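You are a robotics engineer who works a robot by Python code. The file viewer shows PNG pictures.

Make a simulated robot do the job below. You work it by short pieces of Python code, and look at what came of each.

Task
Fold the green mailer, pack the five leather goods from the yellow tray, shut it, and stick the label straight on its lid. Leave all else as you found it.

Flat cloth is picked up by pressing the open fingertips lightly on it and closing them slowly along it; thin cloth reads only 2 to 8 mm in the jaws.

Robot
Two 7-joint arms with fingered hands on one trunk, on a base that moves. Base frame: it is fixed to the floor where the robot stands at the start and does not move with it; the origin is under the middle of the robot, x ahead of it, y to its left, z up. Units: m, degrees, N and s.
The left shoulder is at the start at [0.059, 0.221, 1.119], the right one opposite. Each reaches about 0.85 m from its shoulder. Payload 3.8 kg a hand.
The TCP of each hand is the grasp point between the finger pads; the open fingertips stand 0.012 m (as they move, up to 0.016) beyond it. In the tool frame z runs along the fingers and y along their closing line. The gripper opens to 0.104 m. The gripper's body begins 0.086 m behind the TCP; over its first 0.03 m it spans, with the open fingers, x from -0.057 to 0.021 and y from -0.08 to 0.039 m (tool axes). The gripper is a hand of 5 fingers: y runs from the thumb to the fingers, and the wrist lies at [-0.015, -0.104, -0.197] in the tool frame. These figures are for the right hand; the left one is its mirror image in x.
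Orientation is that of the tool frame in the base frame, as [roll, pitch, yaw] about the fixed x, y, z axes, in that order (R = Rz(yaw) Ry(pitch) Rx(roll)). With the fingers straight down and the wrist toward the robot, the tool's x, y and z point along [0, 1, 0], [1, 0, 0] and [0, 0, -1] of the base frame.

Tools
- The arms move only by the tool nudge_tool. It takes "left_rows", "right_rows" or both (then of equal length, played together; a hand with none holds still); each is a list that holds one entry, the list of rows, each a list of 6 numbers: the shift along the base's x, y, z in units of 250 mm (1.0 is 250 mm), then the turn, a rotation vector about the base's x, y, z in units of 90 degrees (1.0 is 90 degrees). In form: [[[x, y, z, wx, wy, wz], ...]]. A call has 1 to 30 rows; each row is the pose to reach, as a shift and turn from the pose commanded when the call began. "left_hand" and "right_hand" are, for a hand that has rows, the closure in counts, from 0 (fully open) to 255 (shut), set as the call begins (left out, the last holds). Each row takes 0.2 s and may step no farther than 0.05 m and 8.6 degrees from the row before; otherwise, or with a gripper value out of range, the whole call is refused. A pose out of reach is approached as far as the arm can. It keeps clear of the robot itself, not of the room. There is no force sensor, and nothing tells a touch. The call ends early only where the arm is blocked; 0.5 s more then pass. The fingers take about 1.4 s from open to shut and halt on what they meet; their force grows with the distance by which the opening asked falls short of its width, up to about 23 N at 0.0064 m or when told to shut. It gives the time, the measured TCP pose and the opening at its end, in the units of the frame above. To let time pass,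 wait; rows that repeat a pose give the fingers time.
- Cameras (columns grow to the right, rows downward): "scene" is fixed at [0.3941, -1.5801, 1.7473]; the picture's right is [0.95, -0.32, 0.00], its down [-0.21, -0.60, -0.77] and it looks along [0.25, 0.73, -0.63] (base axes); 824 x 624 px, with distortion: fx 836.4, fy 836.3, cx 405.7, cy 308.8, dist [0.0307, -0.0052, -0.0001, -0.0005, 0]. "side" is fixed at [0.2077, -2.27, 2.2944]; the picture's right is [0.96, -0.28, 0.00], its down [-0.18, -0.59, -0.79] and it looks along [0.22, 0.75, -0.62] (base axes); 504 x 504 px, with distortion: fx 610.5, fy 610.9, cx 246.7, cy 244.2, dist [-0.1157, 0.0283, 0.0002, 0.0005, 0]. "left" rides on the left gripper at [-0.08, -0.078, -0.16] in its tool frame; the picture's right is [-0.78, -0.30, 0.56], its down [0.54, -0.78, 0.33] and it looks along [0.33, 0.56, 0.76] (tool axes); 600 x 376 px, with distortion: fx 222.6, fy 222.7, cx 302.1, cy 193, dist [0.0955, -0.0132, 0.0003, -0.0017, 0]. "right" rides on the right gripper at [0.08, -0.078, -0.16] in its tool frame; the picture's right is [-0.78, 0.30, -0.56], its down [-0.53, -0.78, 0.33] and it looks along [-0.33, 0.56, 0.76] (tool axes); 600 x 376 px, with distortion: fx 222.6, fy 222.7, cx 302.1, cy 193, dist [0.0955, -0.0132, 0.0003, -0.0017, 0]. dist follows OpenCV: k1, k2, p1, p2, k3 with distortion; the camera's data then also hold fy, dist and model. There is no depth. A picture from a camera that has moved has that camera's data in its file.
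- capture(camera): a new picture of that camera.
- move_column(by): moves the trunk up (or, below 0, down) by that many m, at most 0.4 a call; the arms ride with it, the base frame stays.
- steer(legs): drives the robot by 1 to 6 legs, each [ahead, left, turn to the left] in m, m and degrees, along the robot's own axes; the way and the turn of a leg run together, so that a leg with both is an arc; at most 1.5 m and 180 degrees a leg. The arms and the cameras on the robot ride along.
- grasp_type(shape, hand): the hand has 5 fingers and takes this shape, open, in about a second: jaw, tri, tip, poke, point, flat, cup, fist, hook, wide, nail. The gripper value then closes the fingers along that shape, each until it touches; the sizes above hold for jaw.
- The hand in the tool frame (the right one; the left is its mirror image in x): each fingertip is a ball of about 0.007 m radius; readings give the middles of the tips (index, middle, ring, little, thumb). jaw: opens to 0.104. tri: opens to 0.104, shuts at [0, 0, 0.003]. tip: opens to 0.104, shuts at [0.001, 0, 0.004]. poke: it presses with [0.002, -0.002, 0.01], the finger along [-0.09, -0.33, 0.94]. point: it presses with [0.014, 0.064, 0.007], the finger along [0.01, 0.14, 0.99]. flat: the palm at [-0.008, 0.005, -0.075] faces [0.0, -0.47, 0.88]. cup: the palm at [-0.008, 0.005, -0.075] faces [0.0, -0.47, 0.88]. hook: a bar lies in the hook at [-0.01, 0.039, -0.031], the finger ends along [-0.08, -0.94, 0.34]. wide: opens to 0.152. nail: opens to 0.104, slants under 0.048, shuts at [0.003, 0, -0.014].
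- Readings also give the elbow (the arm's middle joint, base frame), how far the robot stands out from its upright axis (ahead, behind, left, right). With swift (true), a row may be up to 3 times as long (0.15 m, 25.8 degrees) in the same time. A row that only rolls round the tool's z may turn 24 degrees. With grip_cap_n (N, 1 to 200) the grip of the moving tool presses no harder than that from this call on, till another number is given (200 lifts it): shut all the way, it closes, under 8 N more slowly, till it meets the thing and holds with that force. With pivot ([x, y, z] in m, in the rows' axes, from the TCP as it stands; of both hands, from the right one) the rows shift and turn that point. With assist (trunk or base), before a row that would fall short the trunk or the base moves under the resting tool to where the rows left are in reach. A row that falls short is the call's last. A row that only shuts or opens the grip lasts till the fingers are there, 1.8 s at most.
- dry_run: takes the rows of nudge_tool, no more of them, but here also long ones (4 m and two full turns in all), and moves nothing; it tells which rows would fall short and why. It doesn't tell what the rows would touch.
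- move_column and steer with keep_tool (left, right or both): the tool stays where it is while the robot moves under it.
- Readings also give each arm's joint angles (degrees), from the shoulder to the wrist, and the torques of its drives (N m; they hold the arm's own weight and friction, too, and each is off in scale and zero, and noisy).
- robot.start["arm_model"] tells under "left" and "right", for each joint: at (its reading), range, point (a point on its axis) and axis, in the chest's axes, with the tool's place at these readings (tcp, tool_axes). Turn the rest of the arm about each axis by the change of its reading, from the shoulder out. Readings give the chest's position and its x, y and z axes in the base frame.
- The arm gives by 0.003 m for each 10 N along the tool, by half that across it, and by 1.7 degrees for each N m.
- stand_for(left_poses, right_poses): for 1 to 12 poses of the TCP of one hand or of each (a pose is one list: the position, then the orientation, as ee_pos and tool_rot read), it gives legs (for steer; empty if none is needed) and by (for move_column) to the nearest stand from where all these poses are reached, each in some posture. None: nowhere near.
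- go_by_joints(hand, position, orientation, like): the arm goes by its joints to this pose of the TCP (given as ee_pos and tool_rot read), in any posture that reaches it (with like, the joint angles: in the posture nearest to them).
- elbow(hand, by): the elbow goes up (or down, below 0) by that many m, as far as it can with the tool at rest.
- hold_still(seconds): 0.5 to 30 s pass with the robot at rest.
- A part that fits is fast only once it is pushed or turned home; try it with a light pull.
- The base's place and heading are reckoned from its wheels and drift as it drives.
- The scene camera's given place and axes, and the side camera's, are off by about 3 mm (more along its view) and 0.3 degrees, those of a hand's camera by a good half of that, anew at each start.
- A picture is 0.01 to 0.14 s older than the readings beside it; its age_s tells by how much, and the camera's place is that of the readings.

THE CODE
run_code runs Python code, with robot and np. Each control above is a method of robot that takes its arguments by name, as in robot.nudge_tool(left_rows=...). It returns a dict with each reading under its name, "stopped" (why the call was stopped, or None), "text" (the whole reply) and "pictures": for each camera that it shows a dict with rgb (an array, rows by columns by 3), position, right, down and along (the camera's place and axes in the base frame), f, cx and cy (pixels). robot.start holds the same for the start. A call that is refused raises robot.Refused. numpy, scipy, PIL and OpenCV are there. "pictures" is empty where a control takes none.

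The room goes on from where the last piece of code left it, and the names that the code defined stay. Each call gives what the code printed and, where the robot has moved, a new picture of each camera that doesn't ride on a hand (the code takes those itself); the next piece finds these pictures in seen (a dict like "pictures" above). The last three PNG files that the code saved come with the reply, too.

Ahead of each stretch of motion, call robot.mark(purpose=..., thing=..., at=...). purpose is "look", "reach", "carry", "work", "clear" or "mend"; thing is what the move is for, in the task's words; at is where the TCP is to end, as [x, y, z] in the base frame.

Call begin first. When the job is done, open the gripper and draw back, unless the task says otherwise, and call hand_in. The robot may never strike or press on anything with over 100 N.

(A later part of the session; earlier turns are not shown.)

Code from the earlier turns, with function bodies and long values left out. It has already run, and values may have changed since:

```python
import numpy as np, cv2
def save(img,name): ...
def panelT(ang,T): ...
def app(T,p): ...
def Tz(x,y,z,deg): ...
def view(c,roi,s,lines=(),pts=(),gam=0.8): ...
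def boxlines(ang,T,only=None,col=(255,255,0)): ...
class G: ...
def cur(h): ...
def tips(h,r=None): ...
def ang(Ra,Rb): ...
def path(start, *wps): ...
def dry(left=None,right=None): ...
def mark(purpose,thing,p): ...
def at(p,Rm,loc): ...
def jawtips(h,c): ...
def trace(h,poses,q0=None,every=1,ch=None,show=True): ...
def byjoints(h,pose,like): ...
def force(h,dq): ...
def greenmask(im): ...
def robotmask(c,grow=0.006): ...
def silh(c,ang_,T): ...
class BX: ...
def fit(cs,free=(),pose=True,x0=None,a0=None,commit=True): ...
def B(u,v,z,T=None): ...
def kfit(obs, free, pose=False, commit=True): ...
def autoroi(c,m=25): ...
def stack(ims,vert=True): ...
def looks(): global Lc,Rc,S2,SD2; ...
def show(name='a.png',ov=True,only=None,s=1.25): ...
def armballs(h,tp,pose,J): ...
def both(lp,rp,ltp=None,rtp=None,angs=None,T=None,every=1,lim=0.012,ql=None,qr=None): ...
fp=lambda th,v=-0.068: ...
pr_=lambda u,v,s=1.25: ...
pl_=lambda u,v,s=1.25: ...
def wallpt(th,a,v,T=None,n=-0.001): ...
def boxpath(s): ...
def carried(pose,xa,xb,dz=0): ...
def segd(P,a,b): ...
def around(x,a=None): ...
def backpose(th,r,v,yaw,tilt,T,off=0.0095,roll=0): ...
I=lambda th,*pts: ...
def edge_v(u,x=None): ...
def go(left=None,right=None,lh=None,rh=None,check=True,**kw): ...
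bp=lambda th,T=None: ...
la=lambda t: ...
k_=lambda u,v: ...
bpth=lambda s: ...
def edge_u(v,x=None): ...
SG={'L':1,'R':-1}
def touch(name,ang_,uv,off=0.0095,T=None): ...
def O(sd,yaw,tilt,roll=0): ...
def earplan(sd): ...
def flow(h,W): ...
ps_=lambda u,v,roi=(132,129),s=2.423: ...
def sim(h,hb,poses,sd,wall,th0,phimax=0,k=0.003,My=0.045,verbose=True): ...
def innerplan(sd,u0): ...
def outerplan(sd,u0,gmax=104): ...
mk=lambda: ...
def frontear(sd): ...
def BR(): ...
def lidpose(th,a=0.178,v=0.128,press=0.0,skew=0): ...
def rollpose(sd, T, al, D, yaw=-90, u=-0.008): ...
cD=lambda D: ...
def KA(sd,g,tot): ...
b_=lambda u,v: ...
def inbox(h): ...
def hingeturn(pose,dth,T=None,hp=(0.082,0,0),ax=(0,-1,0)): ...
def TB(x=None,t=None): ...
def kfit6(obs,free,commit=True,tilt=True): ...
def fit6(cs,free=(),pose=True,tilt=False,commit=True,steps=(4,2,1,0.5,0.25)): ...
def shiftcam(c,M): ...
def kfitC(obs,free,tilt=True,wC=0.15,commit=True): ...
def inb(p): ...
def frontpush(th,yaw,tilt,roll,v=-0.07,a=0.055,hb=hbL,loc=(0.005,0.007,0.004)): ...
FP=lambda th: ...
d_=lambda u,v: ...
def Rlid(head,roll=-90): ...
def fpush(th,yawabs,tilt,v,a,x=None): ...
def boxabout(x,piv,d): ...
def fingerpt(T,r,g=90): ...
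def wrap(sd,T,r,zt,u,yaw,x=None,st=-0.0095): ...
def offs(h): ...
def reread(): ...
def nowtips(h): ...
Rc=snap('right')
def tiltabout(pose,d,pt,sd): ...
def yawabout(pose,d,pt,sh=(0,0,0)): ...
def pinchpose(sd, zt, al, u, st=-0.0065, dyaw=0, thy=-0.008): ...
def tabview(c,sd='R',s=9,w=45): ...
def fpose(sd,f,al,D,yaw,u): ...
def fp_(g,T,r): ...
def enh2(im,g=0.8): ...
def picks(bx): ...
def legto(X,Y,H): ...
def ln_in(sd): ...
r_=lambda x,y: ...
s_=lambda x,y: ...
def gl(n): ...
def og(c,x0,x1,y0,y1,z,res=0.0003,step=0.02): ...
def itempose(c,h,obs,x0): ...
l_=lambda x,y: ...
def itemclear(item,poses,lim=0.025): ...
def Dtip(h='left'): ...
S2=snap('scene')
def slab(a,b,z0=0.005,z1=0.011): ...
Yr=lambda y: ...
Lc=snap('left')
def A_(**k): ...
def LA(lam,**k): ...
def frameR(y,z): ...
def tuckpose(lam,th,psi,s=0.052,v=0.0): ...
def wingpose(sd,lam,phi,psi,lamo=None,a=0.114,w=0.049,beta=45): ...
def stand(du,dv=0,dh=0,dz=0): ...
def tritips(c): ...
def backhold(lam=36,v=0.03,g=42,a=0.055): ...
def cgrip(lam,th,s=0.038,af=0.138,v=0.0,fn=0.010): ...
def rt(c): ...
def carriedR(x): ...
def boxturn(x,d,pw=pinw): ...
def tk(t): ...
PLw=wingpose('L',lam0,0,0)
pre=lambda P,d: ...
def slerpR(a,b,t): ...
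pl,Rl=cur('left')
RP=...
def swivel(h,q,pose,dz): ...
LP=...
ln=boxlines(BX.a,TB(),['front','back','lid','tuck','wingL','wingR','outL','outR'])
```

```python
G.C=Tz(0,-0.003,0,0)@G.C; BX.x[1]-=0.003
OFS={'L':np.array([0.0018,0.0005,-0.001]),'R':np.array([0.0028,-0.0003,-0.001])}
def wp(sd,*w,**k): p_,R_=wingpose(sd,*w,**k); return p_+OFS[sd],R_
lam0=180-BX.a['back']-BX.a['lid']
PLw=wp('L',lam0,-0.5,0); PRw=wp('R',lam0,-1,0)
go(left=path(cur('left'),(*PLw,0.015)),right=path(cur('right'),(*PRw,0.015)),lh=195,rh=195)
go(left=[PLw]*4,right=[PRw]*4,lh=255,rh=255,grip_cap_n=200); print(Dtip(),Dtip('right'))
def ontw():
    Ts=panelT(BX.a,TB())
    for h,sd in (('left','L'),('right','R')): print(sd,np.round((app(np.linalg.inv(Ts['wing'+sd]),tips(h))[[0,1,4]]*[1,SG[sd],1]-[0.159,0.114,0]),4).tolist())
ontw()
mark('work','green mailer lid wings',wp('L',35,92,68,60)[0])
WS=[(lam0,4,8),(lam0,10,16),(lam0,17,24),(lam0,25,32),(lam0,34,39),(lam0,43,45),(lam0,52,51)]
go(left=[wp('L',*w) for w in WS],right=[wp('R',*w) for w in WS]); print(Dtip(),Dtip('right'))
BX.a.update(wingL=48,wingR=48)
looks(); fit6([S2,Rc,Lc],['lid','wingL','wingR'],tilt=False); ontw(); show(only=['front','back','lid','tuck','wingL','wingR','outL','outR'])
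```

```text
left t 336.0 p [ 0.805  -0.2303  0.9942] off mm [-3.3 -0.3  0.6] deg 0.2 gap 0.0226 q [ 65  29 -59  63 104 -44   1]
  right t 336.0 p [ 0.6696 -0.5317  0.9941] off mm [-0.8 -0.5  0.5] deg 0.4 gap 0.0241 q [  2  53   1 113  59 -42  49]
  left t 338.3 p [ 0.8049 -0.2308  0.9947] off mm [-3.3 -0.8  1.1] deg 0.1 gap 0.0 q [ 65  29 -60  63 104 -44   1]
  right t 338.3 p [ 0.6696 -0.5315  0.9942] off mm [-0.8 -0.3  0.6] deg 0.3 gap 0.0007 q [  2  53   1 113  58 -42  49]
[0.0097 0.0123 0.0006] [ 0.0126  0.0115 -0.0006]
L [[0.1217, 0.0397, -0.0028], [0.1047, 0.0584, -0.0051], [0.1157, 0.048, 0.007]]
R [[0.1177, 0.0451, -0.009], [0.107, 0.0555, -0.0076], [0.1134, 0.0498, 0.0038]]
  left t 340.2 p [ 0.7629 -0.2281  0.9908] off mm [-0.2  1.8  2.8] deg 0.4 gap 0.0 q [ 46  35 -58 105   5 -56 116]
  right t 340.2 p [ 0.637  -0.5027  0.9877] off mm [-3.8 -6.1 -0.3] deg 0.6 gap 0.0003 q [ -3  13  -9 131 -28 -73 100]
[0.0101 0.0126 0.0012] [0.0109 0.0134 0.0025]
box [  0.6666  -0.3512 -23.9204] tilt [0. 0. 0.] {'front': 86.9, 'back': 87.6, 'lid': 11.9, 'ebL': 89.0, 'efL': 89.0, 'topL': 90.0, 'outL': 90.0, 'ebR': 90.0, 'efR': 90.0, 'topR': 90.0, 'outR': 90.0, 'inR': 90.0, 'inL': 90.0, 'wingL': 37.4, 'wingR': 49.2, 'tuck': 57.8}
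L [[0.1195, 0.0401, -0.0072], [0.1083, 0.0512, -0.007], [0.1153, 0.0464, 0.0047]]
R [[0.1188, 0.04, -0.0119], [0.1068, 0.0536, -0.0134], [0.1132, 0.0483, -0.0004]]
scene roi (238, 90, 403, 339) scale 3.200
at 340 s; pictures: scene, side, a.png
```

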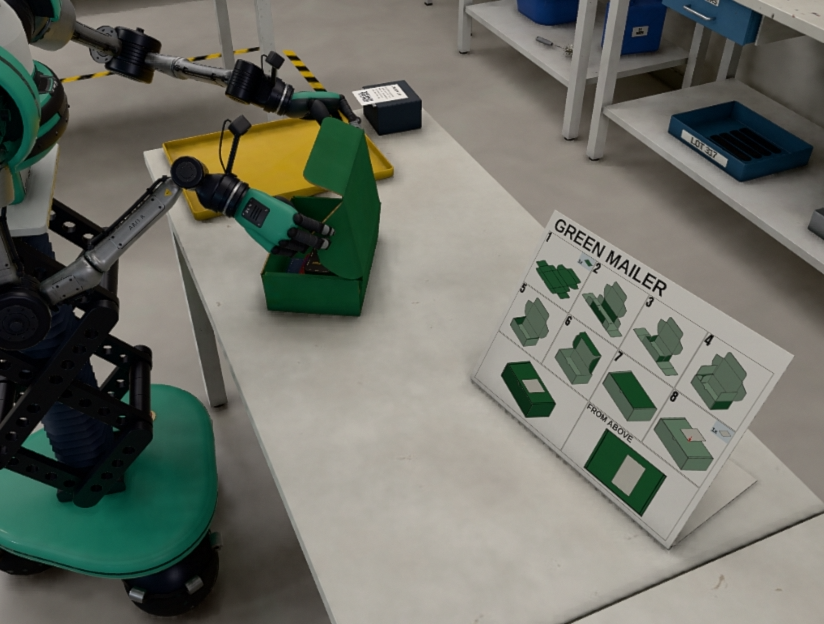

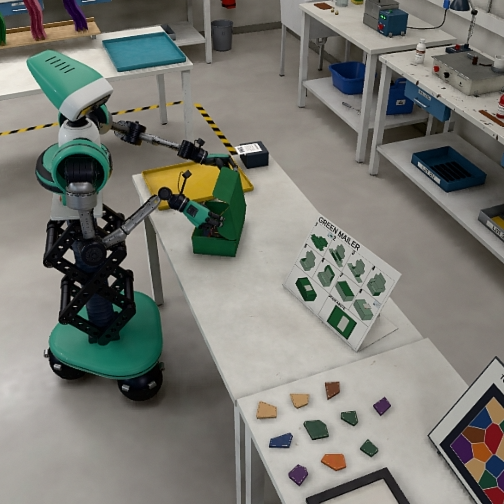

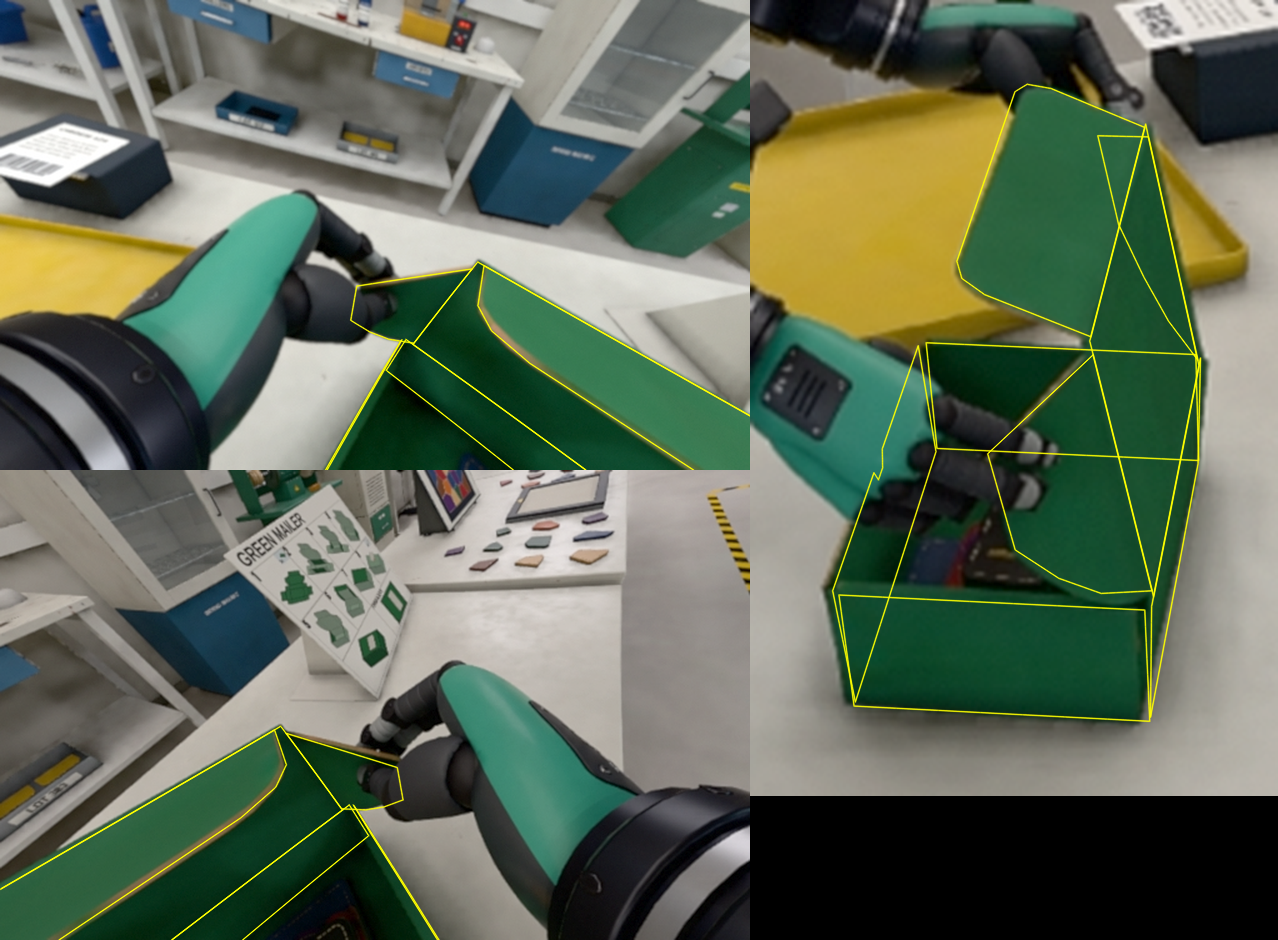

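```python
Xfit=BX.x.copy(); BX.x=np.array([0.6690,-0.3508,-24.6])
WS=[(80,62,56),(80,72,60),(79,82,63),(78,92,65),(77,100,66),(75,106,67,80),(68,106,67,77),(60,106,67,73),(52,105,67,69),(44,102,67,65),(37,100,67,61)]
lp=[wp('L',*w) for w in WS]; rp=[wp('R',*w) for w in WS]
print(G.r['left_elbow'],G.r['right_elbow'])
trace('left',lp,None,2); trace('right',rp,None,2)
r=dry(left=lp,right=rp)
```

```text
[0.4203, 0.1442, 1.0551] [0.168, -0.4822, 0.9435]
0 [ 40  32 -55 108  -5 -61 121] err 0.000 0.0 elb [0.4  0.13 1.03] wr [ 0.56 -0.15  1.08]
2 [ 34  24 -52 109 -15 -69 122] err 0.000 0.0 elb [0.38 0.1  1.  ] wr [ 0.54 -0.18  1.07]
4 [ 29  18 -50 108 -24 -70 122] err 0.000 0.0 elb [0.36 0.07 0.98] wr [ 0.52 -0.2   1.07]
6 [ 23  16 -47 109 -29 -69 121] err 0.000 0.0 elb [0.33 0.06 0.97] wr [ 0.51 -0.2   1.05]
8 [ 12  16 -45 109 -45 -57 131] err 0.000 0.0 elb [0.28 0.07 0.95] wr [ 0.48 -0.19  1.  ]
10 [  3  13 -41 103 -66 -44 147] err 0.000 0.0 elb [0.24 0.06 0.94] wr [ 0.47 -0.18  0.93]
0 [ -4   9 -13 130 -38 -73 105] err 0.000 0.0 elb [ 0.16 -0.46  0.94] wr [ 0.45 -0.4   1.08]
2 [ -3   4 -19 127 -50 -76 111] err 0.000 0.0 elb [ 0.17 -0.43  0.94] wr [ 0.46 -0.36  1.07]
4 [ -2   1 -22 124 -57 -77 117] err 0.000 0.0 elb [ 0.17 -0.42  0.94] wr [ 0.46 -0.34  1.07]
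6 [ -4   1 -24 123 -60 -78 120] err 0.000 0.0 elb [ 0.16 -0.42  0.94] wr [ 0.46 -0.32  1.05]
8 [-11   5 -27 120 -71 -72 136] err 0.000 0.0 elb [ 0.13 -0.43  0.94] wr [ 0.43 -0.31  1.  ]
10 [-14   8 -29 112 -83 -70 154] err 0.000 0.0 elb [ 0.11 -0.45  0.95] wr [ 0.41 -0.31  0.93]
dry: every row is in reach
left fingertips at the last pose, as now bent (base frame): [[0.693, -0.242, 0.921], [0.693, -0.234, 0.905], [0.634, -0.19, 0.906], [0.628, -0.185, 0.895], [0.684, -0.244, 0.908]]
right fingertips at the last pose, as now bent (base frame): [[0.6, -0.439, 0.916], [0.595, -0.443, 0.899], [0.526, -0.425, 0.904], [0.517, -0.424, 0.894], [0.597, -0.429, 0.905]]
at 340 s; pictures: scene, side
```

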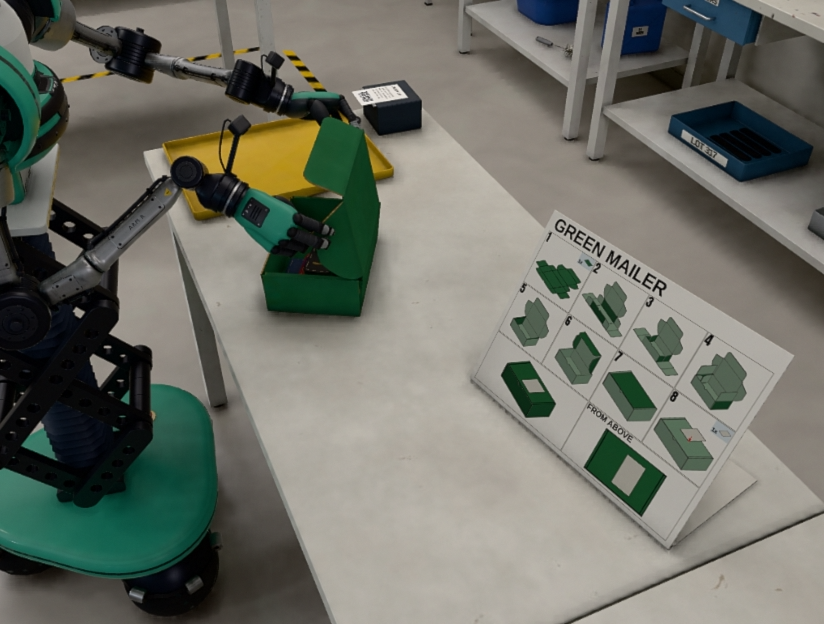

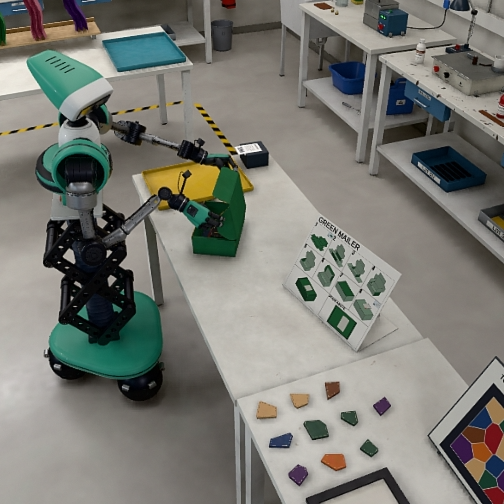

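```python
go(left=lp[:7],right=rp[:7]); print(Dtip(),Dtip('right'))
BX.a=LA(68,wingL=98,wingR=98)
looks(); fit6([S2,Rc,Lc],['lid','wingL','wingR','tuck'],tilt=False); ontw(); show(only=['front','back','lid','tuck','wingL','wingR','outL','outR'])
print('pinch sep',np.linalg.norm(tips('left')[:2].mean(0)-tips('right')[:2].mean(0)),np.linalg.norm(tips('left')[4]-tips('right')[4]))
```

```text
left t 342.3 p [ 0.7098 -0.2477  0.972 ] off mm [0.5 7.5 4.3] deg 1.8 gap 0.0 q [ 36  25 -61 110 -22 -76 135]
  right t 342.3 p [ 0.6207 -0.4488  0.9711] off mm [-4.3 -6.5  3.4] deg 2.3 gap 0.0008 q [  2  13 -31 123 -54 -89 128]
[0.0168 0.0131 0.0021] [0.0169 0.0096 0.0021]
box [  0.6613  -0.3485 -24.8944] tilt [0. 0. 0.] {'front': 86.9, 'back': 87.6, 'lid': 19.2, 'ebL': 89.0, 'efL': 89.0, 'topL': 90.0, 'outL': 90.0, 'ebR': 90.0, 'efR': 90.0, 'topR': 90.0, 'outR': 90.0, 'inR': 90.0, 'inL': 90.0, 'wingL': 98.3, 'wingR': 98.0, 'tuck': 57.4}
L [[0.1158, 0.0369, -0.0089], [0.1062, 0.0514, -0.0127], [0.1148, 0.0507, 0.0026]]
R [[0.1145, 0.0343, -0.005], [0.1013, 0.0536, -0.0073], [0.1128, 0.0488, 0.0063]]
scene roi (233, 96, 401, 340) scale 3.200
pinch sep 0.2322872464147092 0.2050718126123083
at 342 s; pictures: scene, side, a.png
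```

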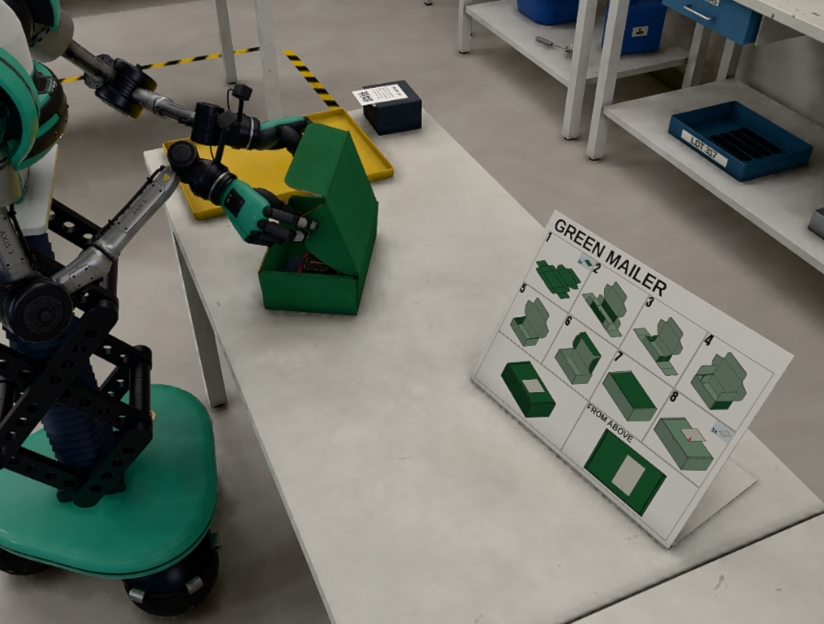

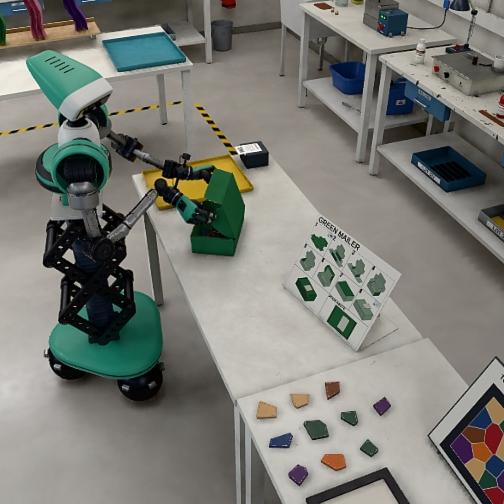

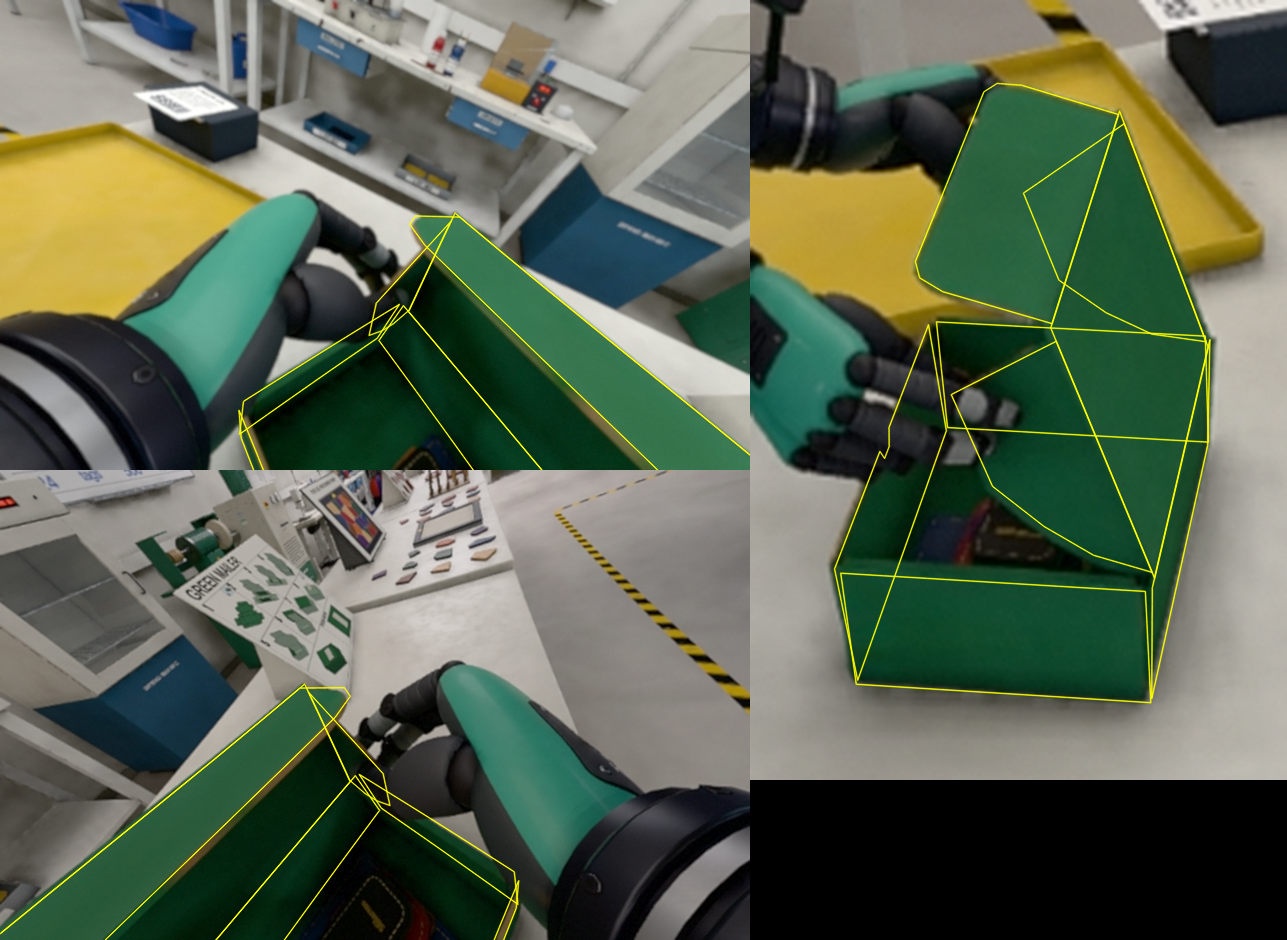

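```python
BX.x=np.array([0.6625,-0.3490,-24.7])
WS=[(64,106,67,75),(58,106,67,72),(52,106,67,69),(46,105,67,66)]
lp=[wp('L',*w) for w in WS]; rp=[wp('R',*w) for w in WS]
print(np.round(inb(cur('left')[0]),4),np.round(inb(lp[0][0]),4),np.round(inb(cur('right')[0]),4),np.round(inb(rp[0][0]),4))
go(left=lp,right=rp); print(Dtip(),Dtip('right'))
BX.a=LA(49,wingL=98,wingR=98)
looks(); fit6([S2,Rc,Lc],['lid','tuck'],tilt=False); ontw(); show(only=['front','back','lid','tuck','outL','outR'],ov=False)
ln=boxlines(BX.a,TB(),['wingL','wingR','topL','topR'])
save(stack([stack([view(Lc,(190,190,400,376),3.6,gam=0.45),view(Rc,(200,190,410,376),3.6,gam=0.45)],False),stack([view(S2,(260,215,385,300),6,gam=0.55),view(S2,(260,215,385,300),6,ln,gam=0.55)],False)]),'b.png')
```

```text
[0.0034 0.1047 0.1657] [-0.0091  0.1036  0.1593] [ 0.005  -0.1005  0.1657] [-0.0078 -0.1015  0.1593]
  left t 343.6 p [ 0.6787 -0.2371  0.9324] off mm [-0.   4.4  4.4] deg 1.7 gap 0.0 q [ 27  29 -66 109 -44 -69 153]
  right t 343.6 p [ 0.5868 -0.4353  0.932 ] off mm [-6.6 -5.4  4. ] deg 2.0 gap 0.0008 q [ -6  17 -37 118 -70 -84 148]
[0.0177 0.012  0.0024] [0.0158 0.0078 0.0023]
box [  0.6609  -0.347  -25.7037] tilt [0. 0. 0.] {'front': 86.9, 'back': 87.6, 'lid': 42.3, 'ebL': 89.0, 'efL': 89.0, 'topL': 90.0, 'outL': 90.0, 'ebR': 90.0, 'efR': 90.0, 'topR': 90.0, 'outR': 90.0, 'inR': 90.0, 'inL': 90.0, 'wingL': 98.0, 'wingR': 98.0, 'tuck': 59.0}
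L [[0.1145, 0.0409, -0.0053], [0.1087, 0.0589, -0.008], [0.1159, 0.0543, 0.0076]]
R [[0.1164, 0.0364, -0.0074], [0.1056, 0.0601, -0.0103], [0.1135, 0.0519, 0.0024]]
scene roi (227, 118, 401, 339) scale 3.200
at 344 s; pictures: scene, side, a.png, b.png
```

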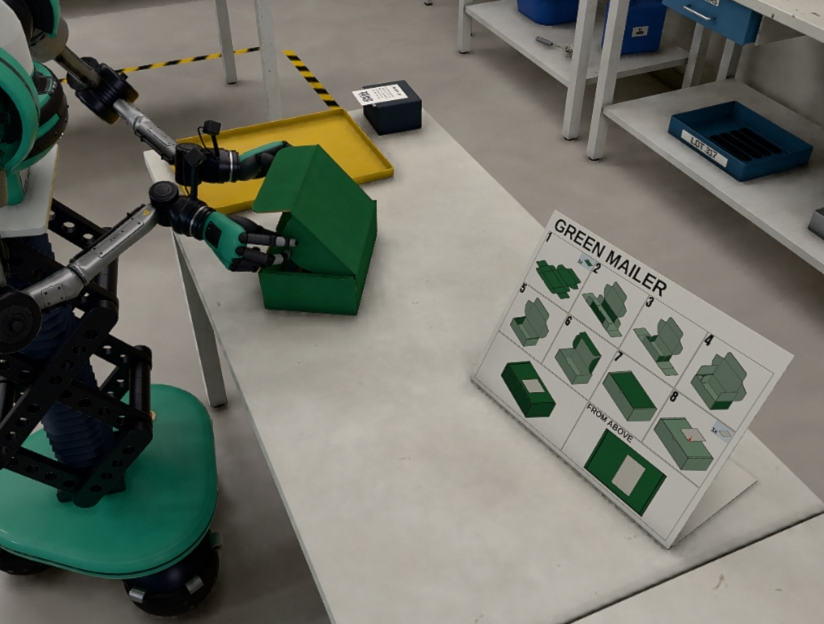

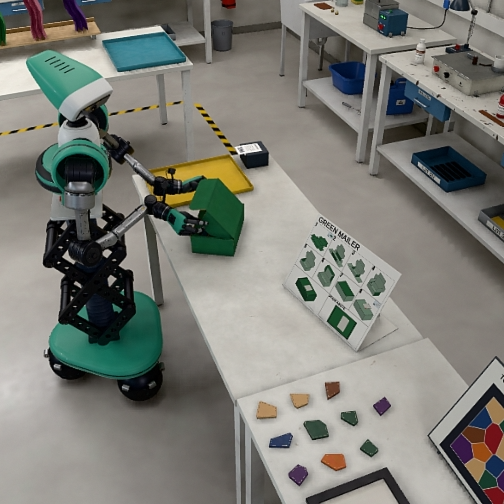

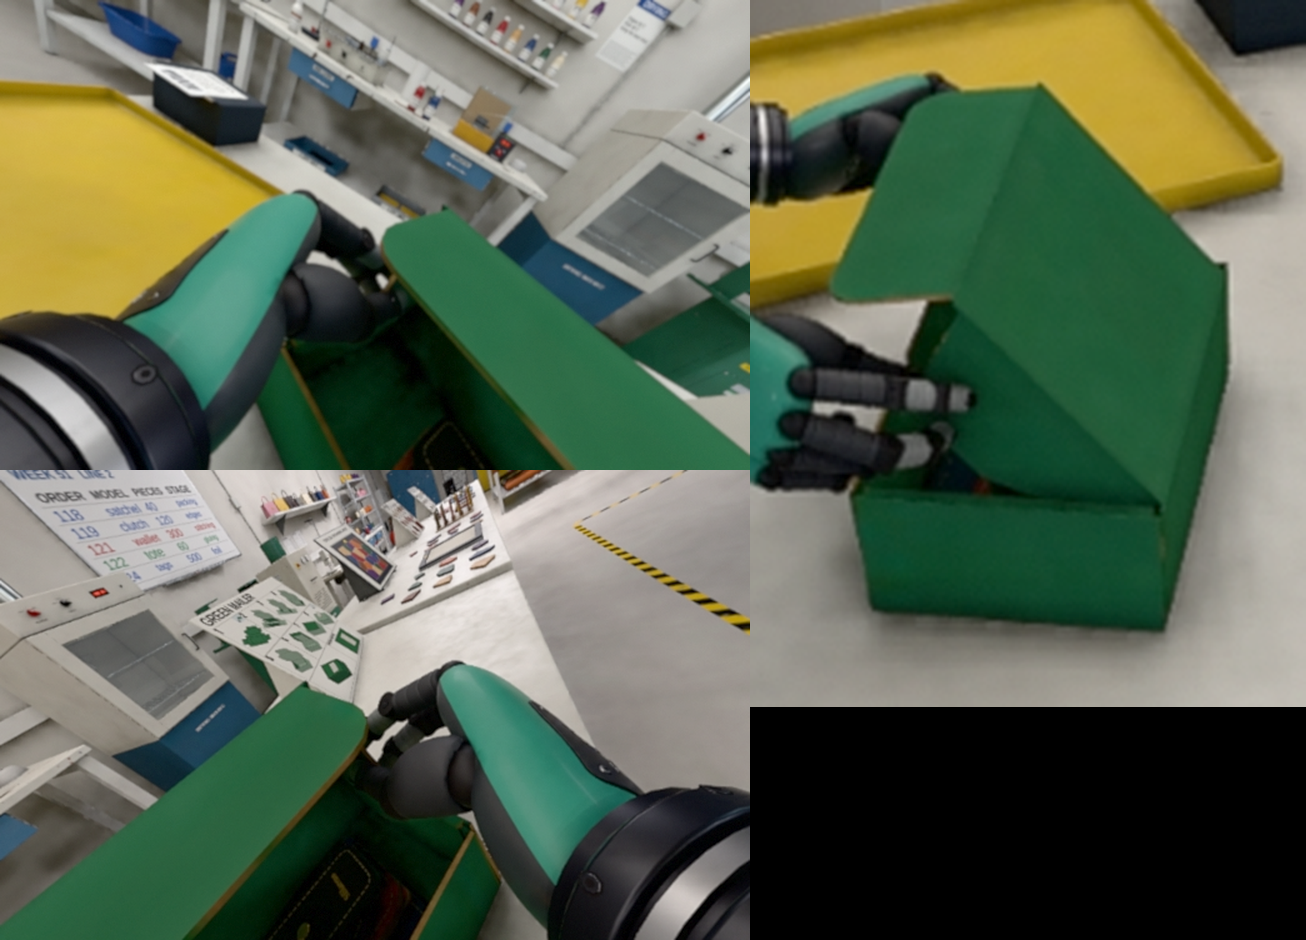

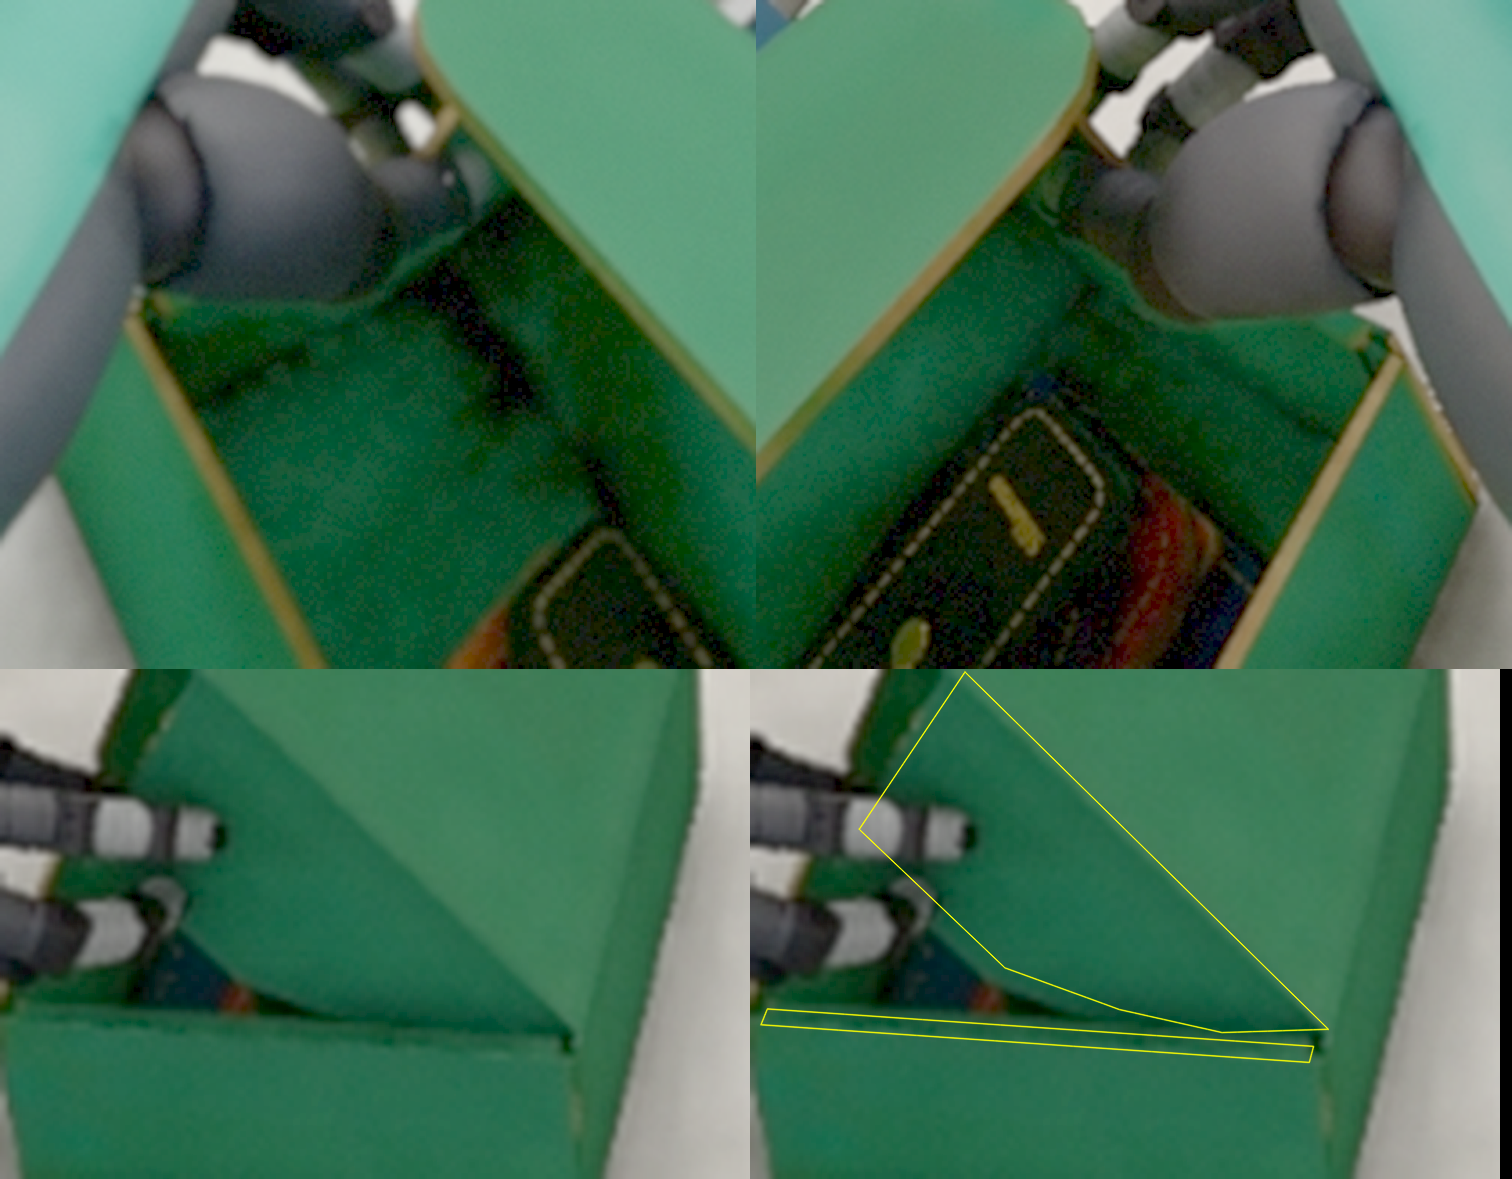

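```python
WS=[(41,104,67,63.5),(37,102,67,61.5),(33.5,100,67,60)]
lp=[wp('L',*w) for w in WS]; rp=[wp('R',*w) for w in WS]
Q=both([(p+[0,0.004,0.004],R_) for p,R_ in lp],[(p+[-0.005,-0.004,0.004],R_) for p,R_ in rp],angs=[LA(w[0]+3.5,wingL=95,wingR=95) for w in WS],lim=0.015)
dry(left=lp,right=rp)
go(left=lp,right=rp); print(Dtip(),Dtip('right'))
BX.a=LA(37,wingL=94,wingR=94)
looks(); fit6([S2,Rc,Lc],['lid','tuck'],tilt=False); ontw(); show(only=['front','back','lid','tuck','outL','outR'],ov=False)
ln=boxlines(BX.a,TB(),['wingL','wingR','topL','topR'])
save(stack([stack([view(Lc,(190,190,400,376),3.6,gam=0.45),view(Rc,(200,190,410,376),3.6,gam=0.45)],False),stack([view(S2,(260,215,385,300),6,gam=0.55),view(S2,(260,215,385,300),6,ln,gam=0.55)],False)]),'b.png')
```

```text
0 hh 44 wrist/wrist  L[wingL:idx3 -5 tuck:th1 14] R[wingR:idx3 -7 tuck:th1 14]
1 hh 47 wrist/wrist  L[wingL:idx3 -3 tuck:th1 12] R[wingR:idx3 -5 tuck:th1 12 topR:mid3 14]
2   L[wingL:th3 -3 topL:mid3 9 tuck:th1 10 inL:mid3 11 outL:mid3 12 efL:mid3 15] R[wingR:th3 -4 topR:mid3 6 inR:mid3 8 tuck:th1 10 outR:mid3 11 efR:mid3 12]
end q [ 12  24 -53 103 -61 -53 157] [-12  13 -34 112 -81 -76 158]
dry: every row is in reach
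left fingertips at the last pose, as now bent (base frame): [[0.691, -0.234, 0.911], [0.682, -0.229, 0.894], [0.627, -0.185, 0.897], [0.622, -0.18, 0.887], [0.676, -0.241, 0.904]]
right fingertips at the last pose, as now bent (base frame): [[0.591, -0.436, 0.914], [0.582, -0.431, 0.888], [0.515, -0.418, 0.895], [0.507, -0.417, 0.885], [0.589, -0.421, 0.903]]
  left t 344.8 p [ 0.673  -0.2295  0.9044] off mm [-0.3  2.8  3.1] deg 1.1 gap 0.0 q [ 24  30 -68 103 -56 -64 166]
  right t 344.8 p [ 0.576  -0.4323  0.9053] off mm [-5.1 -5.5  4. ] deg 1.7 gap 0.0 q [ -8  18 -39 111 -78 -84 160]
[0.0171 0.0097 0.0018] [0.0159 0.0106 0.004 ]
box [  0.6606  -0.3451 -26.6932] tilt [0. 0. 0.] {'front': 86.9, 'back': 87.6, 'lid': 55.3, 'ebL': 89.0, 'efL': 89.0, 'topL': 90.0, 'outL': 90.0, 'ebR': 90.0, 'efR': 90.0, 'topR': 90.0, 'outR': 90.0, 'inR': 90.0, 'inL': 90.0, 'wingL': 94.0, 'wingR': 94.0, 'tuck': 62.6}
L [[0.1127, 0.0418, -0.0044], [0.1093, 0.0613, -0.0045], [0.1153, 0.0549, 0.0083]]
R [[0.113, 0.037, -0.0078], [0.1068, 0.0594, -0.0111], [0.1117, 0.0523, 0.0032]]
scene roi (218, 129, 402, 339) scale 3.200
at 345 s; pictures: scene, side, a.png, b.png
```

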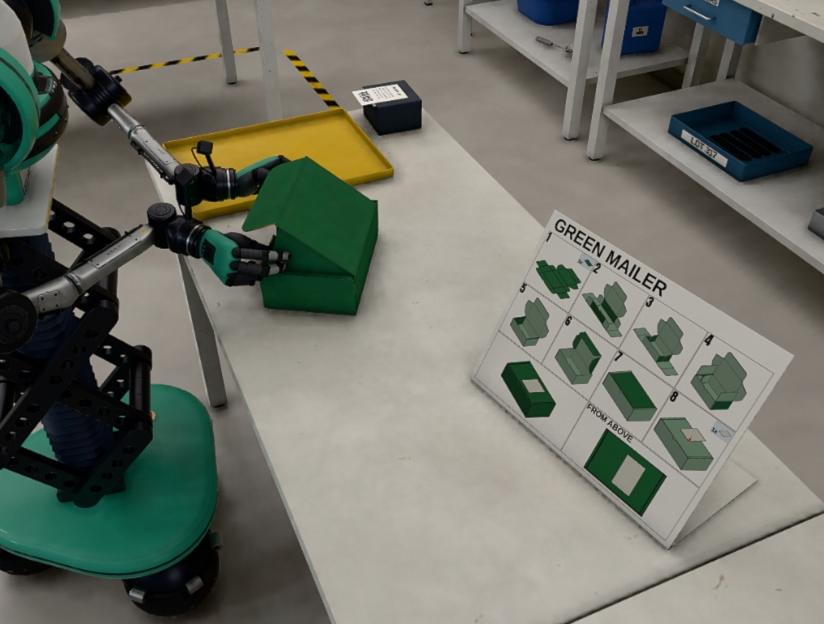

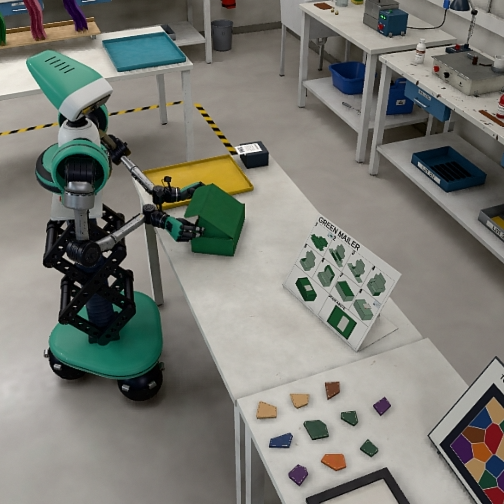

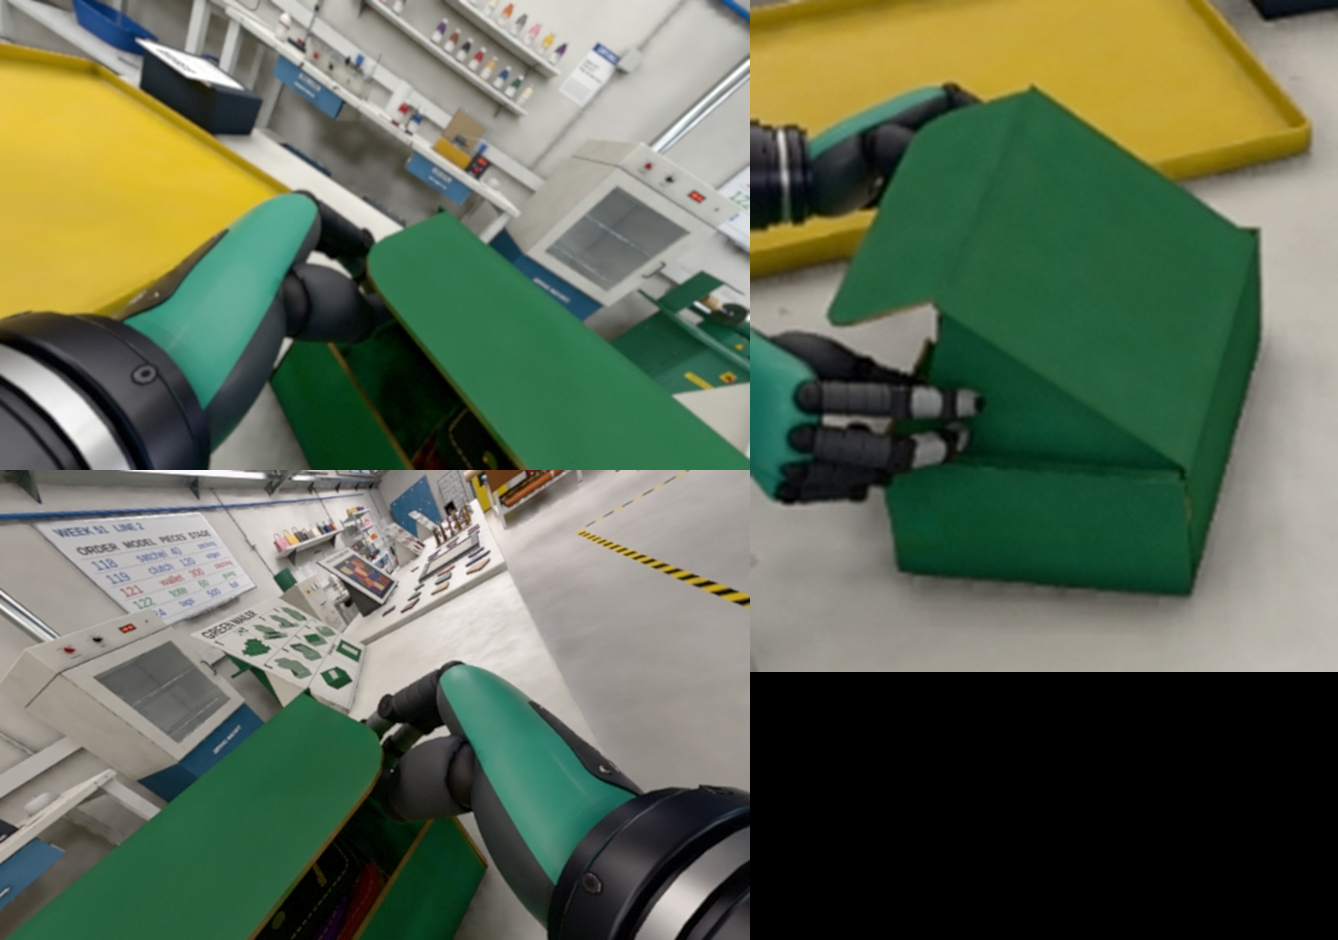

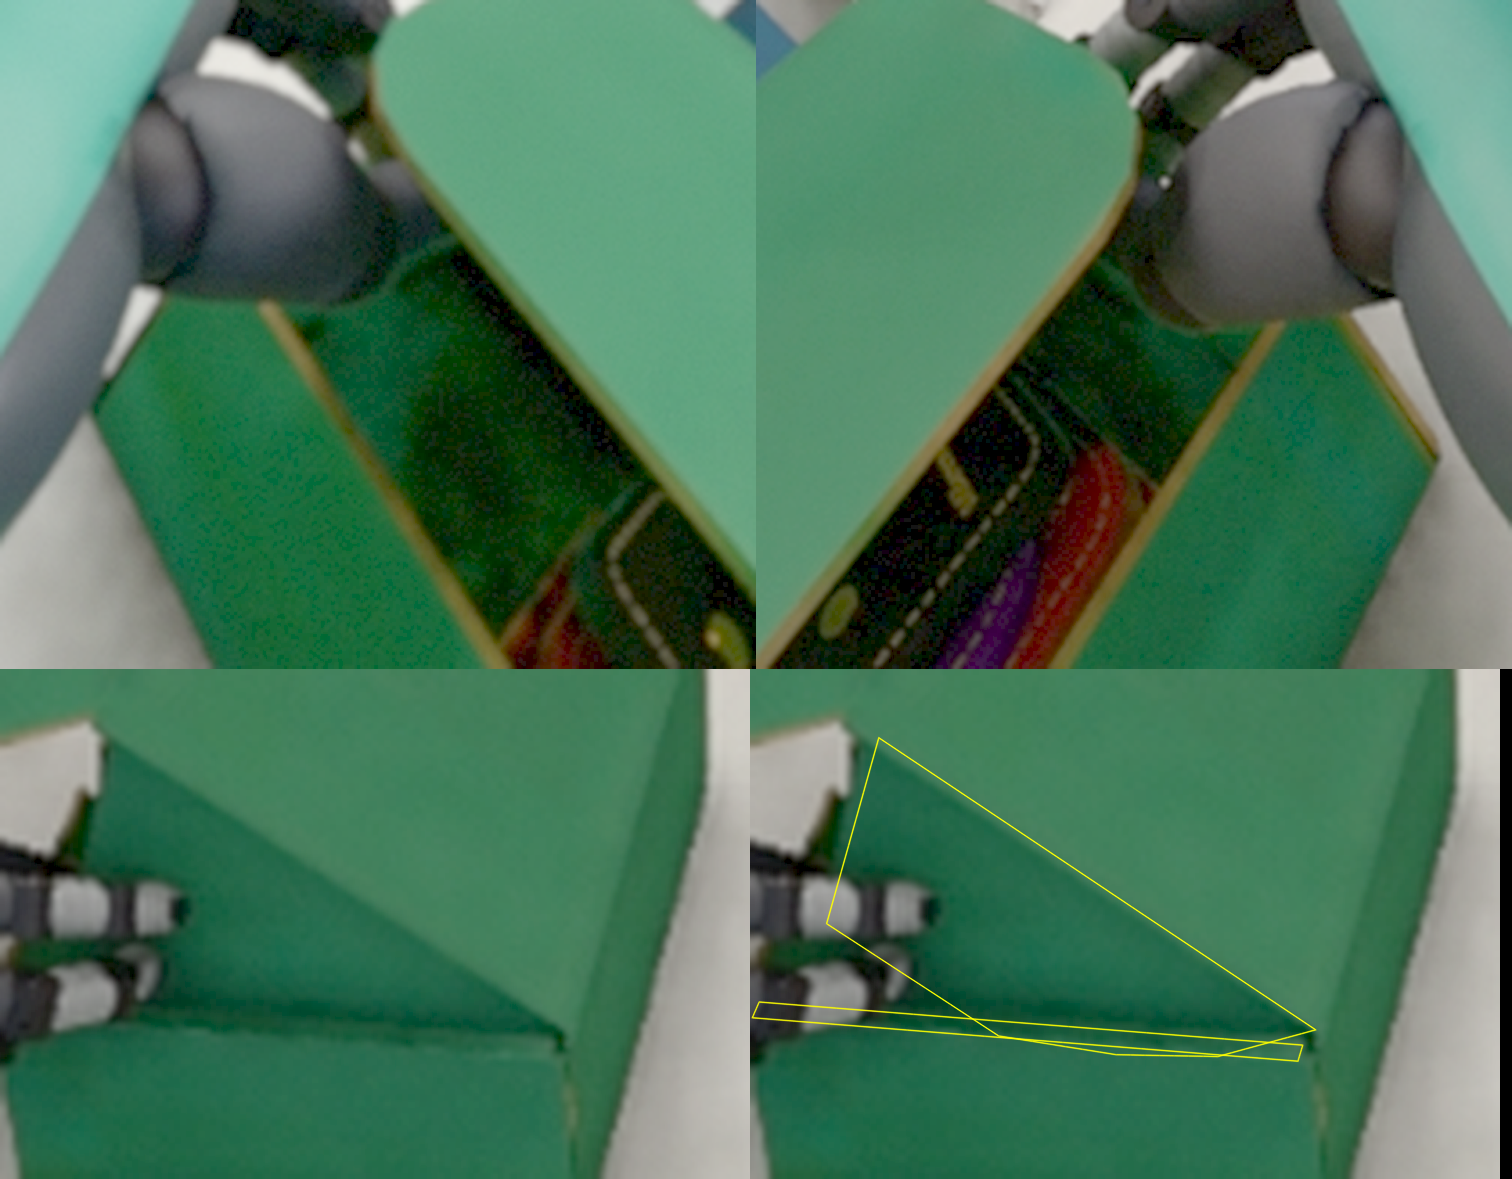

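```python
BX.x=np.array([0.6600,-0.3475,-26.0]); BX.a.update(wingL=90,wingR=90); print(180-BX.a['back']-BX.a['lid'])
U,V=BR()[:,0],BR()[:,1]; Z=np.array([0,0,1.])
pl,Rl=cur('left'); pr,Rr=cur('right')
def lidtop(lam,a,v,gap=0.0,Rm=None,loc=(0,0.002,0.004)):
    return at(app(panelT(LA(lam),TB())['lid'],[0.159+a,v,-0.0105-gap]),Rm,loc)
Rtop=O('R',-15,0)
PR1=lidtop(37,0.095,-0.01,0.004,Rtop)
r0=pr-0.009*V+0.002*Z
RP=[(r0,Rr),(r0-0.002*U,Rr)]+path((r0,Rr),(r0-0.025*U-0.002*V,Rr,0.018),(r0-0.05*U-0.012*V+0.002*Z,Rr,0.025),(r0-0.065*U-0.06*V+0.012*Z,slerpR(Rr,Rtop,0.1),0.035,8.2),(B(-0.08,-0.20,0.17),slerpR(Rr,Rtop,0.45),0.04,8.2),(B(-0.035,-0.16,0.215),slerpR(Rr,Rtop,0.8),0.04,8.2),(B(0.012,-0.06,0.195),Rtop,0.04,8.2),(PR1[0]+0.018*Z+0.004*U,Rtop,0.03),(PR1[0],Rtop,0.012))
LP=[(pl+0.0075*V+0.002*Z,Rl)]
print(len(RP),ang(Rr,Rtop))
Q=both(LP,RP,rtp=rt(205),lim=0.02); q,Js=trace('right',RP,every=3)
```

```text
37.10498051070266
21 101.69823880327482
0   L[wingL:th3 -4 topL:mid3 6 inL:mid3 9 outL:mid3 9 tuck:th1 10 efL:mid3 12 front:ring2 19] R[wingR:idx3 5 tuck:th1 9 topR:mid3 10 outR:mid3 12 inR:mid3 16 efR:mid3 16 front:ring3 17]
1   L[wingL:th3 -4 topL:mid3 6 inL:mid3 9 outL:mid3 9 tuck:th1 10 efL:mid3 12 front:ring2 19] R[wingR:idx3 5 tuck:th1 10 topR:mid3 10 outR:mid3 12 inR:mid3 16 efR:mid3 16 front:ring2 17]
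2   L[wingL:th3 -4 topL:mid3 6 inL:mid3 9 outL:mid3 9 tuck:th1 10 efL:mid3 12 front:ring2 19] R[wingR:idx3 6 topR:mid3 11 outR:mid3 12 tuck:th1 16 efR:mid3 16 inR:mid3 17 front:th2 17]
3   L[wingL:th3 -4 topL:mid3 6 inL:mid3 9 outL:mid3 9 tuck:th1 10 efL:mid3 12 front:ring2 19] R[wingR:th3 13 front:th3 15 topR:th3 15 inR:th3 16 outR:mid3 16 efR:mid3 20]
4   L[wingL:th3 -4 topL:mid3 6 inL:mid3 9 outL:mid3 9 tuck:th1 10 efL:mid3 12 front:ring2 19] R[front:th3 19]
5   L[wingL:th3 -4 topL:mid3 6 inL:mid3 9 outL:mid3 9 tuck:th1 10 efL:mid3 12 front:ring2 19] R[]
6   L[wingL:th3 -4 topL:mid3 6 inL:mid3 9 outL:mid3 9 tuck:th1 10 efL:mid3 12 front:ring2 19] R[]
7   L[wingL:th3 -4 topL:mid3 6 inL:mid3 9 outL:mid3 9 tuck:th1 10 efL:mid3 12 front:ring2 19] R[ j4 lim]
8   L[wingL:th3 -4 topL:mid3 6 inL:mid3 9 outL:mid3 9 tuck:th1 10 efL:mid3 12 front:ring2 19] R[ IKERR 0.015 2 j4 lim]
9   L[wingL:th3 -4 topL:mid3 6 inL:mid3 9 outL:mid3 9 tuck:th1 10 efL:mid3 12 front:ring2 19] R[ IKERR 0.033 4 j4 lim]
10   L[wingL:th3 -4 topL:mid3 6 inL:mid3 9 outL:mid3 9 tuck:th1 10 efL:mid3 12 front:ring2 19] R[ IKERR 0.047 3 j4 lim]
11   L[wingL:th3 -4 topL:mid3 6 inL:mid3 9 outL:mid3 9 tuck:th1 10 efL:mid3 12 front:ring2 19] R[ IKERR 0.050 0 j4 lim]
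12   L[wingL:th3 -4 topL:mid3 6 inL:mid3 9 outL:mid3 9 tuck:th1 10 efL:mid3 12 front:ring2 19] R[ IKERR 0.038 3 j4 lim]
13   L[wingL:th3 -4 topL:mid3 6 inL:mid3 9 outL:mid3 9 tuck:th1 10 efL:mid3 12 front:ring2 19] R[ IKERR 0.020 2 j4 lim]
14   L[wingL:th3 -4 topL:mid3 6 inL:mid3 9 outL:mid3 9 tuck:th1 10 efL:mid3 12 front:ring2 19] R[ j4 lim]
15   L[wingL:th3 -4 topL:mid3 6 inL:mid3 9 outL:mid3 9 tuck:th1 10 efL:mid3 12 front:ring2 19] R[]
16   L[wingL:th3 -4 topL:mid3 6 inL:mid3 9 outL:mid3 9 tuck:th1 10 efL:mid3 12 front:ring2 19] R[]
17   L[wingL:th3 -4 topL:mid3 6 inL:mid3 9 outL:mid3 9 tuck:th1 10 efL:mid3 12 front:ring2 19] R[]
18   L[wingL:th3 -4 topL:mid3 6 inL:mid3 9 outL:mid3 9 tuck:th1 10 efL:mid3 12 front:ring2 19] R[lid:th3 14]
19   L[wingL:th3 -4 topL:mid3 6 inL:mid3 9 outL:mid3 9 tuck:th1 10 efL:mid3 12 front:ring2 19] R[lid:th3 5]
20   L[wingL:th3 -4 topL:mid3 6 inL:mid3 9 outL:mid3 9 tuck:th1 10 efL:mid3 12 front:ring2 19] R[lid:th3 -6]
end q [ -8   1 -27 103 -74 -27 142] [ 53  38 -57 110  28 -87  62]
0 [-10  17 -37 112 -79 -80 158] err 0.000 0.0 elb [ 0.12 -0.49  0.95] wr [ 0.4  -0.31  0.93]
3 [-19  14 -36 116 -85 -78 159] err 0.000 0.0 elb [ 0.08 -0.47  0.96] wr [ 0.36 -0.3   0.93]
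6 [-35  30 -25 137 -73 -68 143] err 0.000 0.0 elb [ 0.02 -0.55  1.01] wr [ 0.3  -0.37  0.98]
9 [-36  42 -12 143 -47 -60 119] err 0.033 4.0 elb [ 0.04 -0.61  1.04] wr [ 0.32 -0.43  1.02]
12 [ -1  70 -14 143  13 -72  94] err 0.038 2.8 elb [ 0.17 -0.7   1.12] wr [ 0.41 -0.47  1.14]
15 [ 33  57 -34 134  30 -88  67] err 0.000 0.0 elb [ 0.26 -0.67  1.09] wr [ 0.47 -0.44  1.19]
18 [ 51  38 -52 112  30 -90  58] err 0.000 0.0 elb [ 0.35 -0.61  1.08] wr [ 0.56 -0.37  1.17]
20 [ 52  37 -56 110  28 -87  61] err 0.000 0.0 elb [ 0.35 -0.6   1.08] wr [ 0.56 -0.36  1.15]
at 345 s; pictures: none, as the robot has not moved
```

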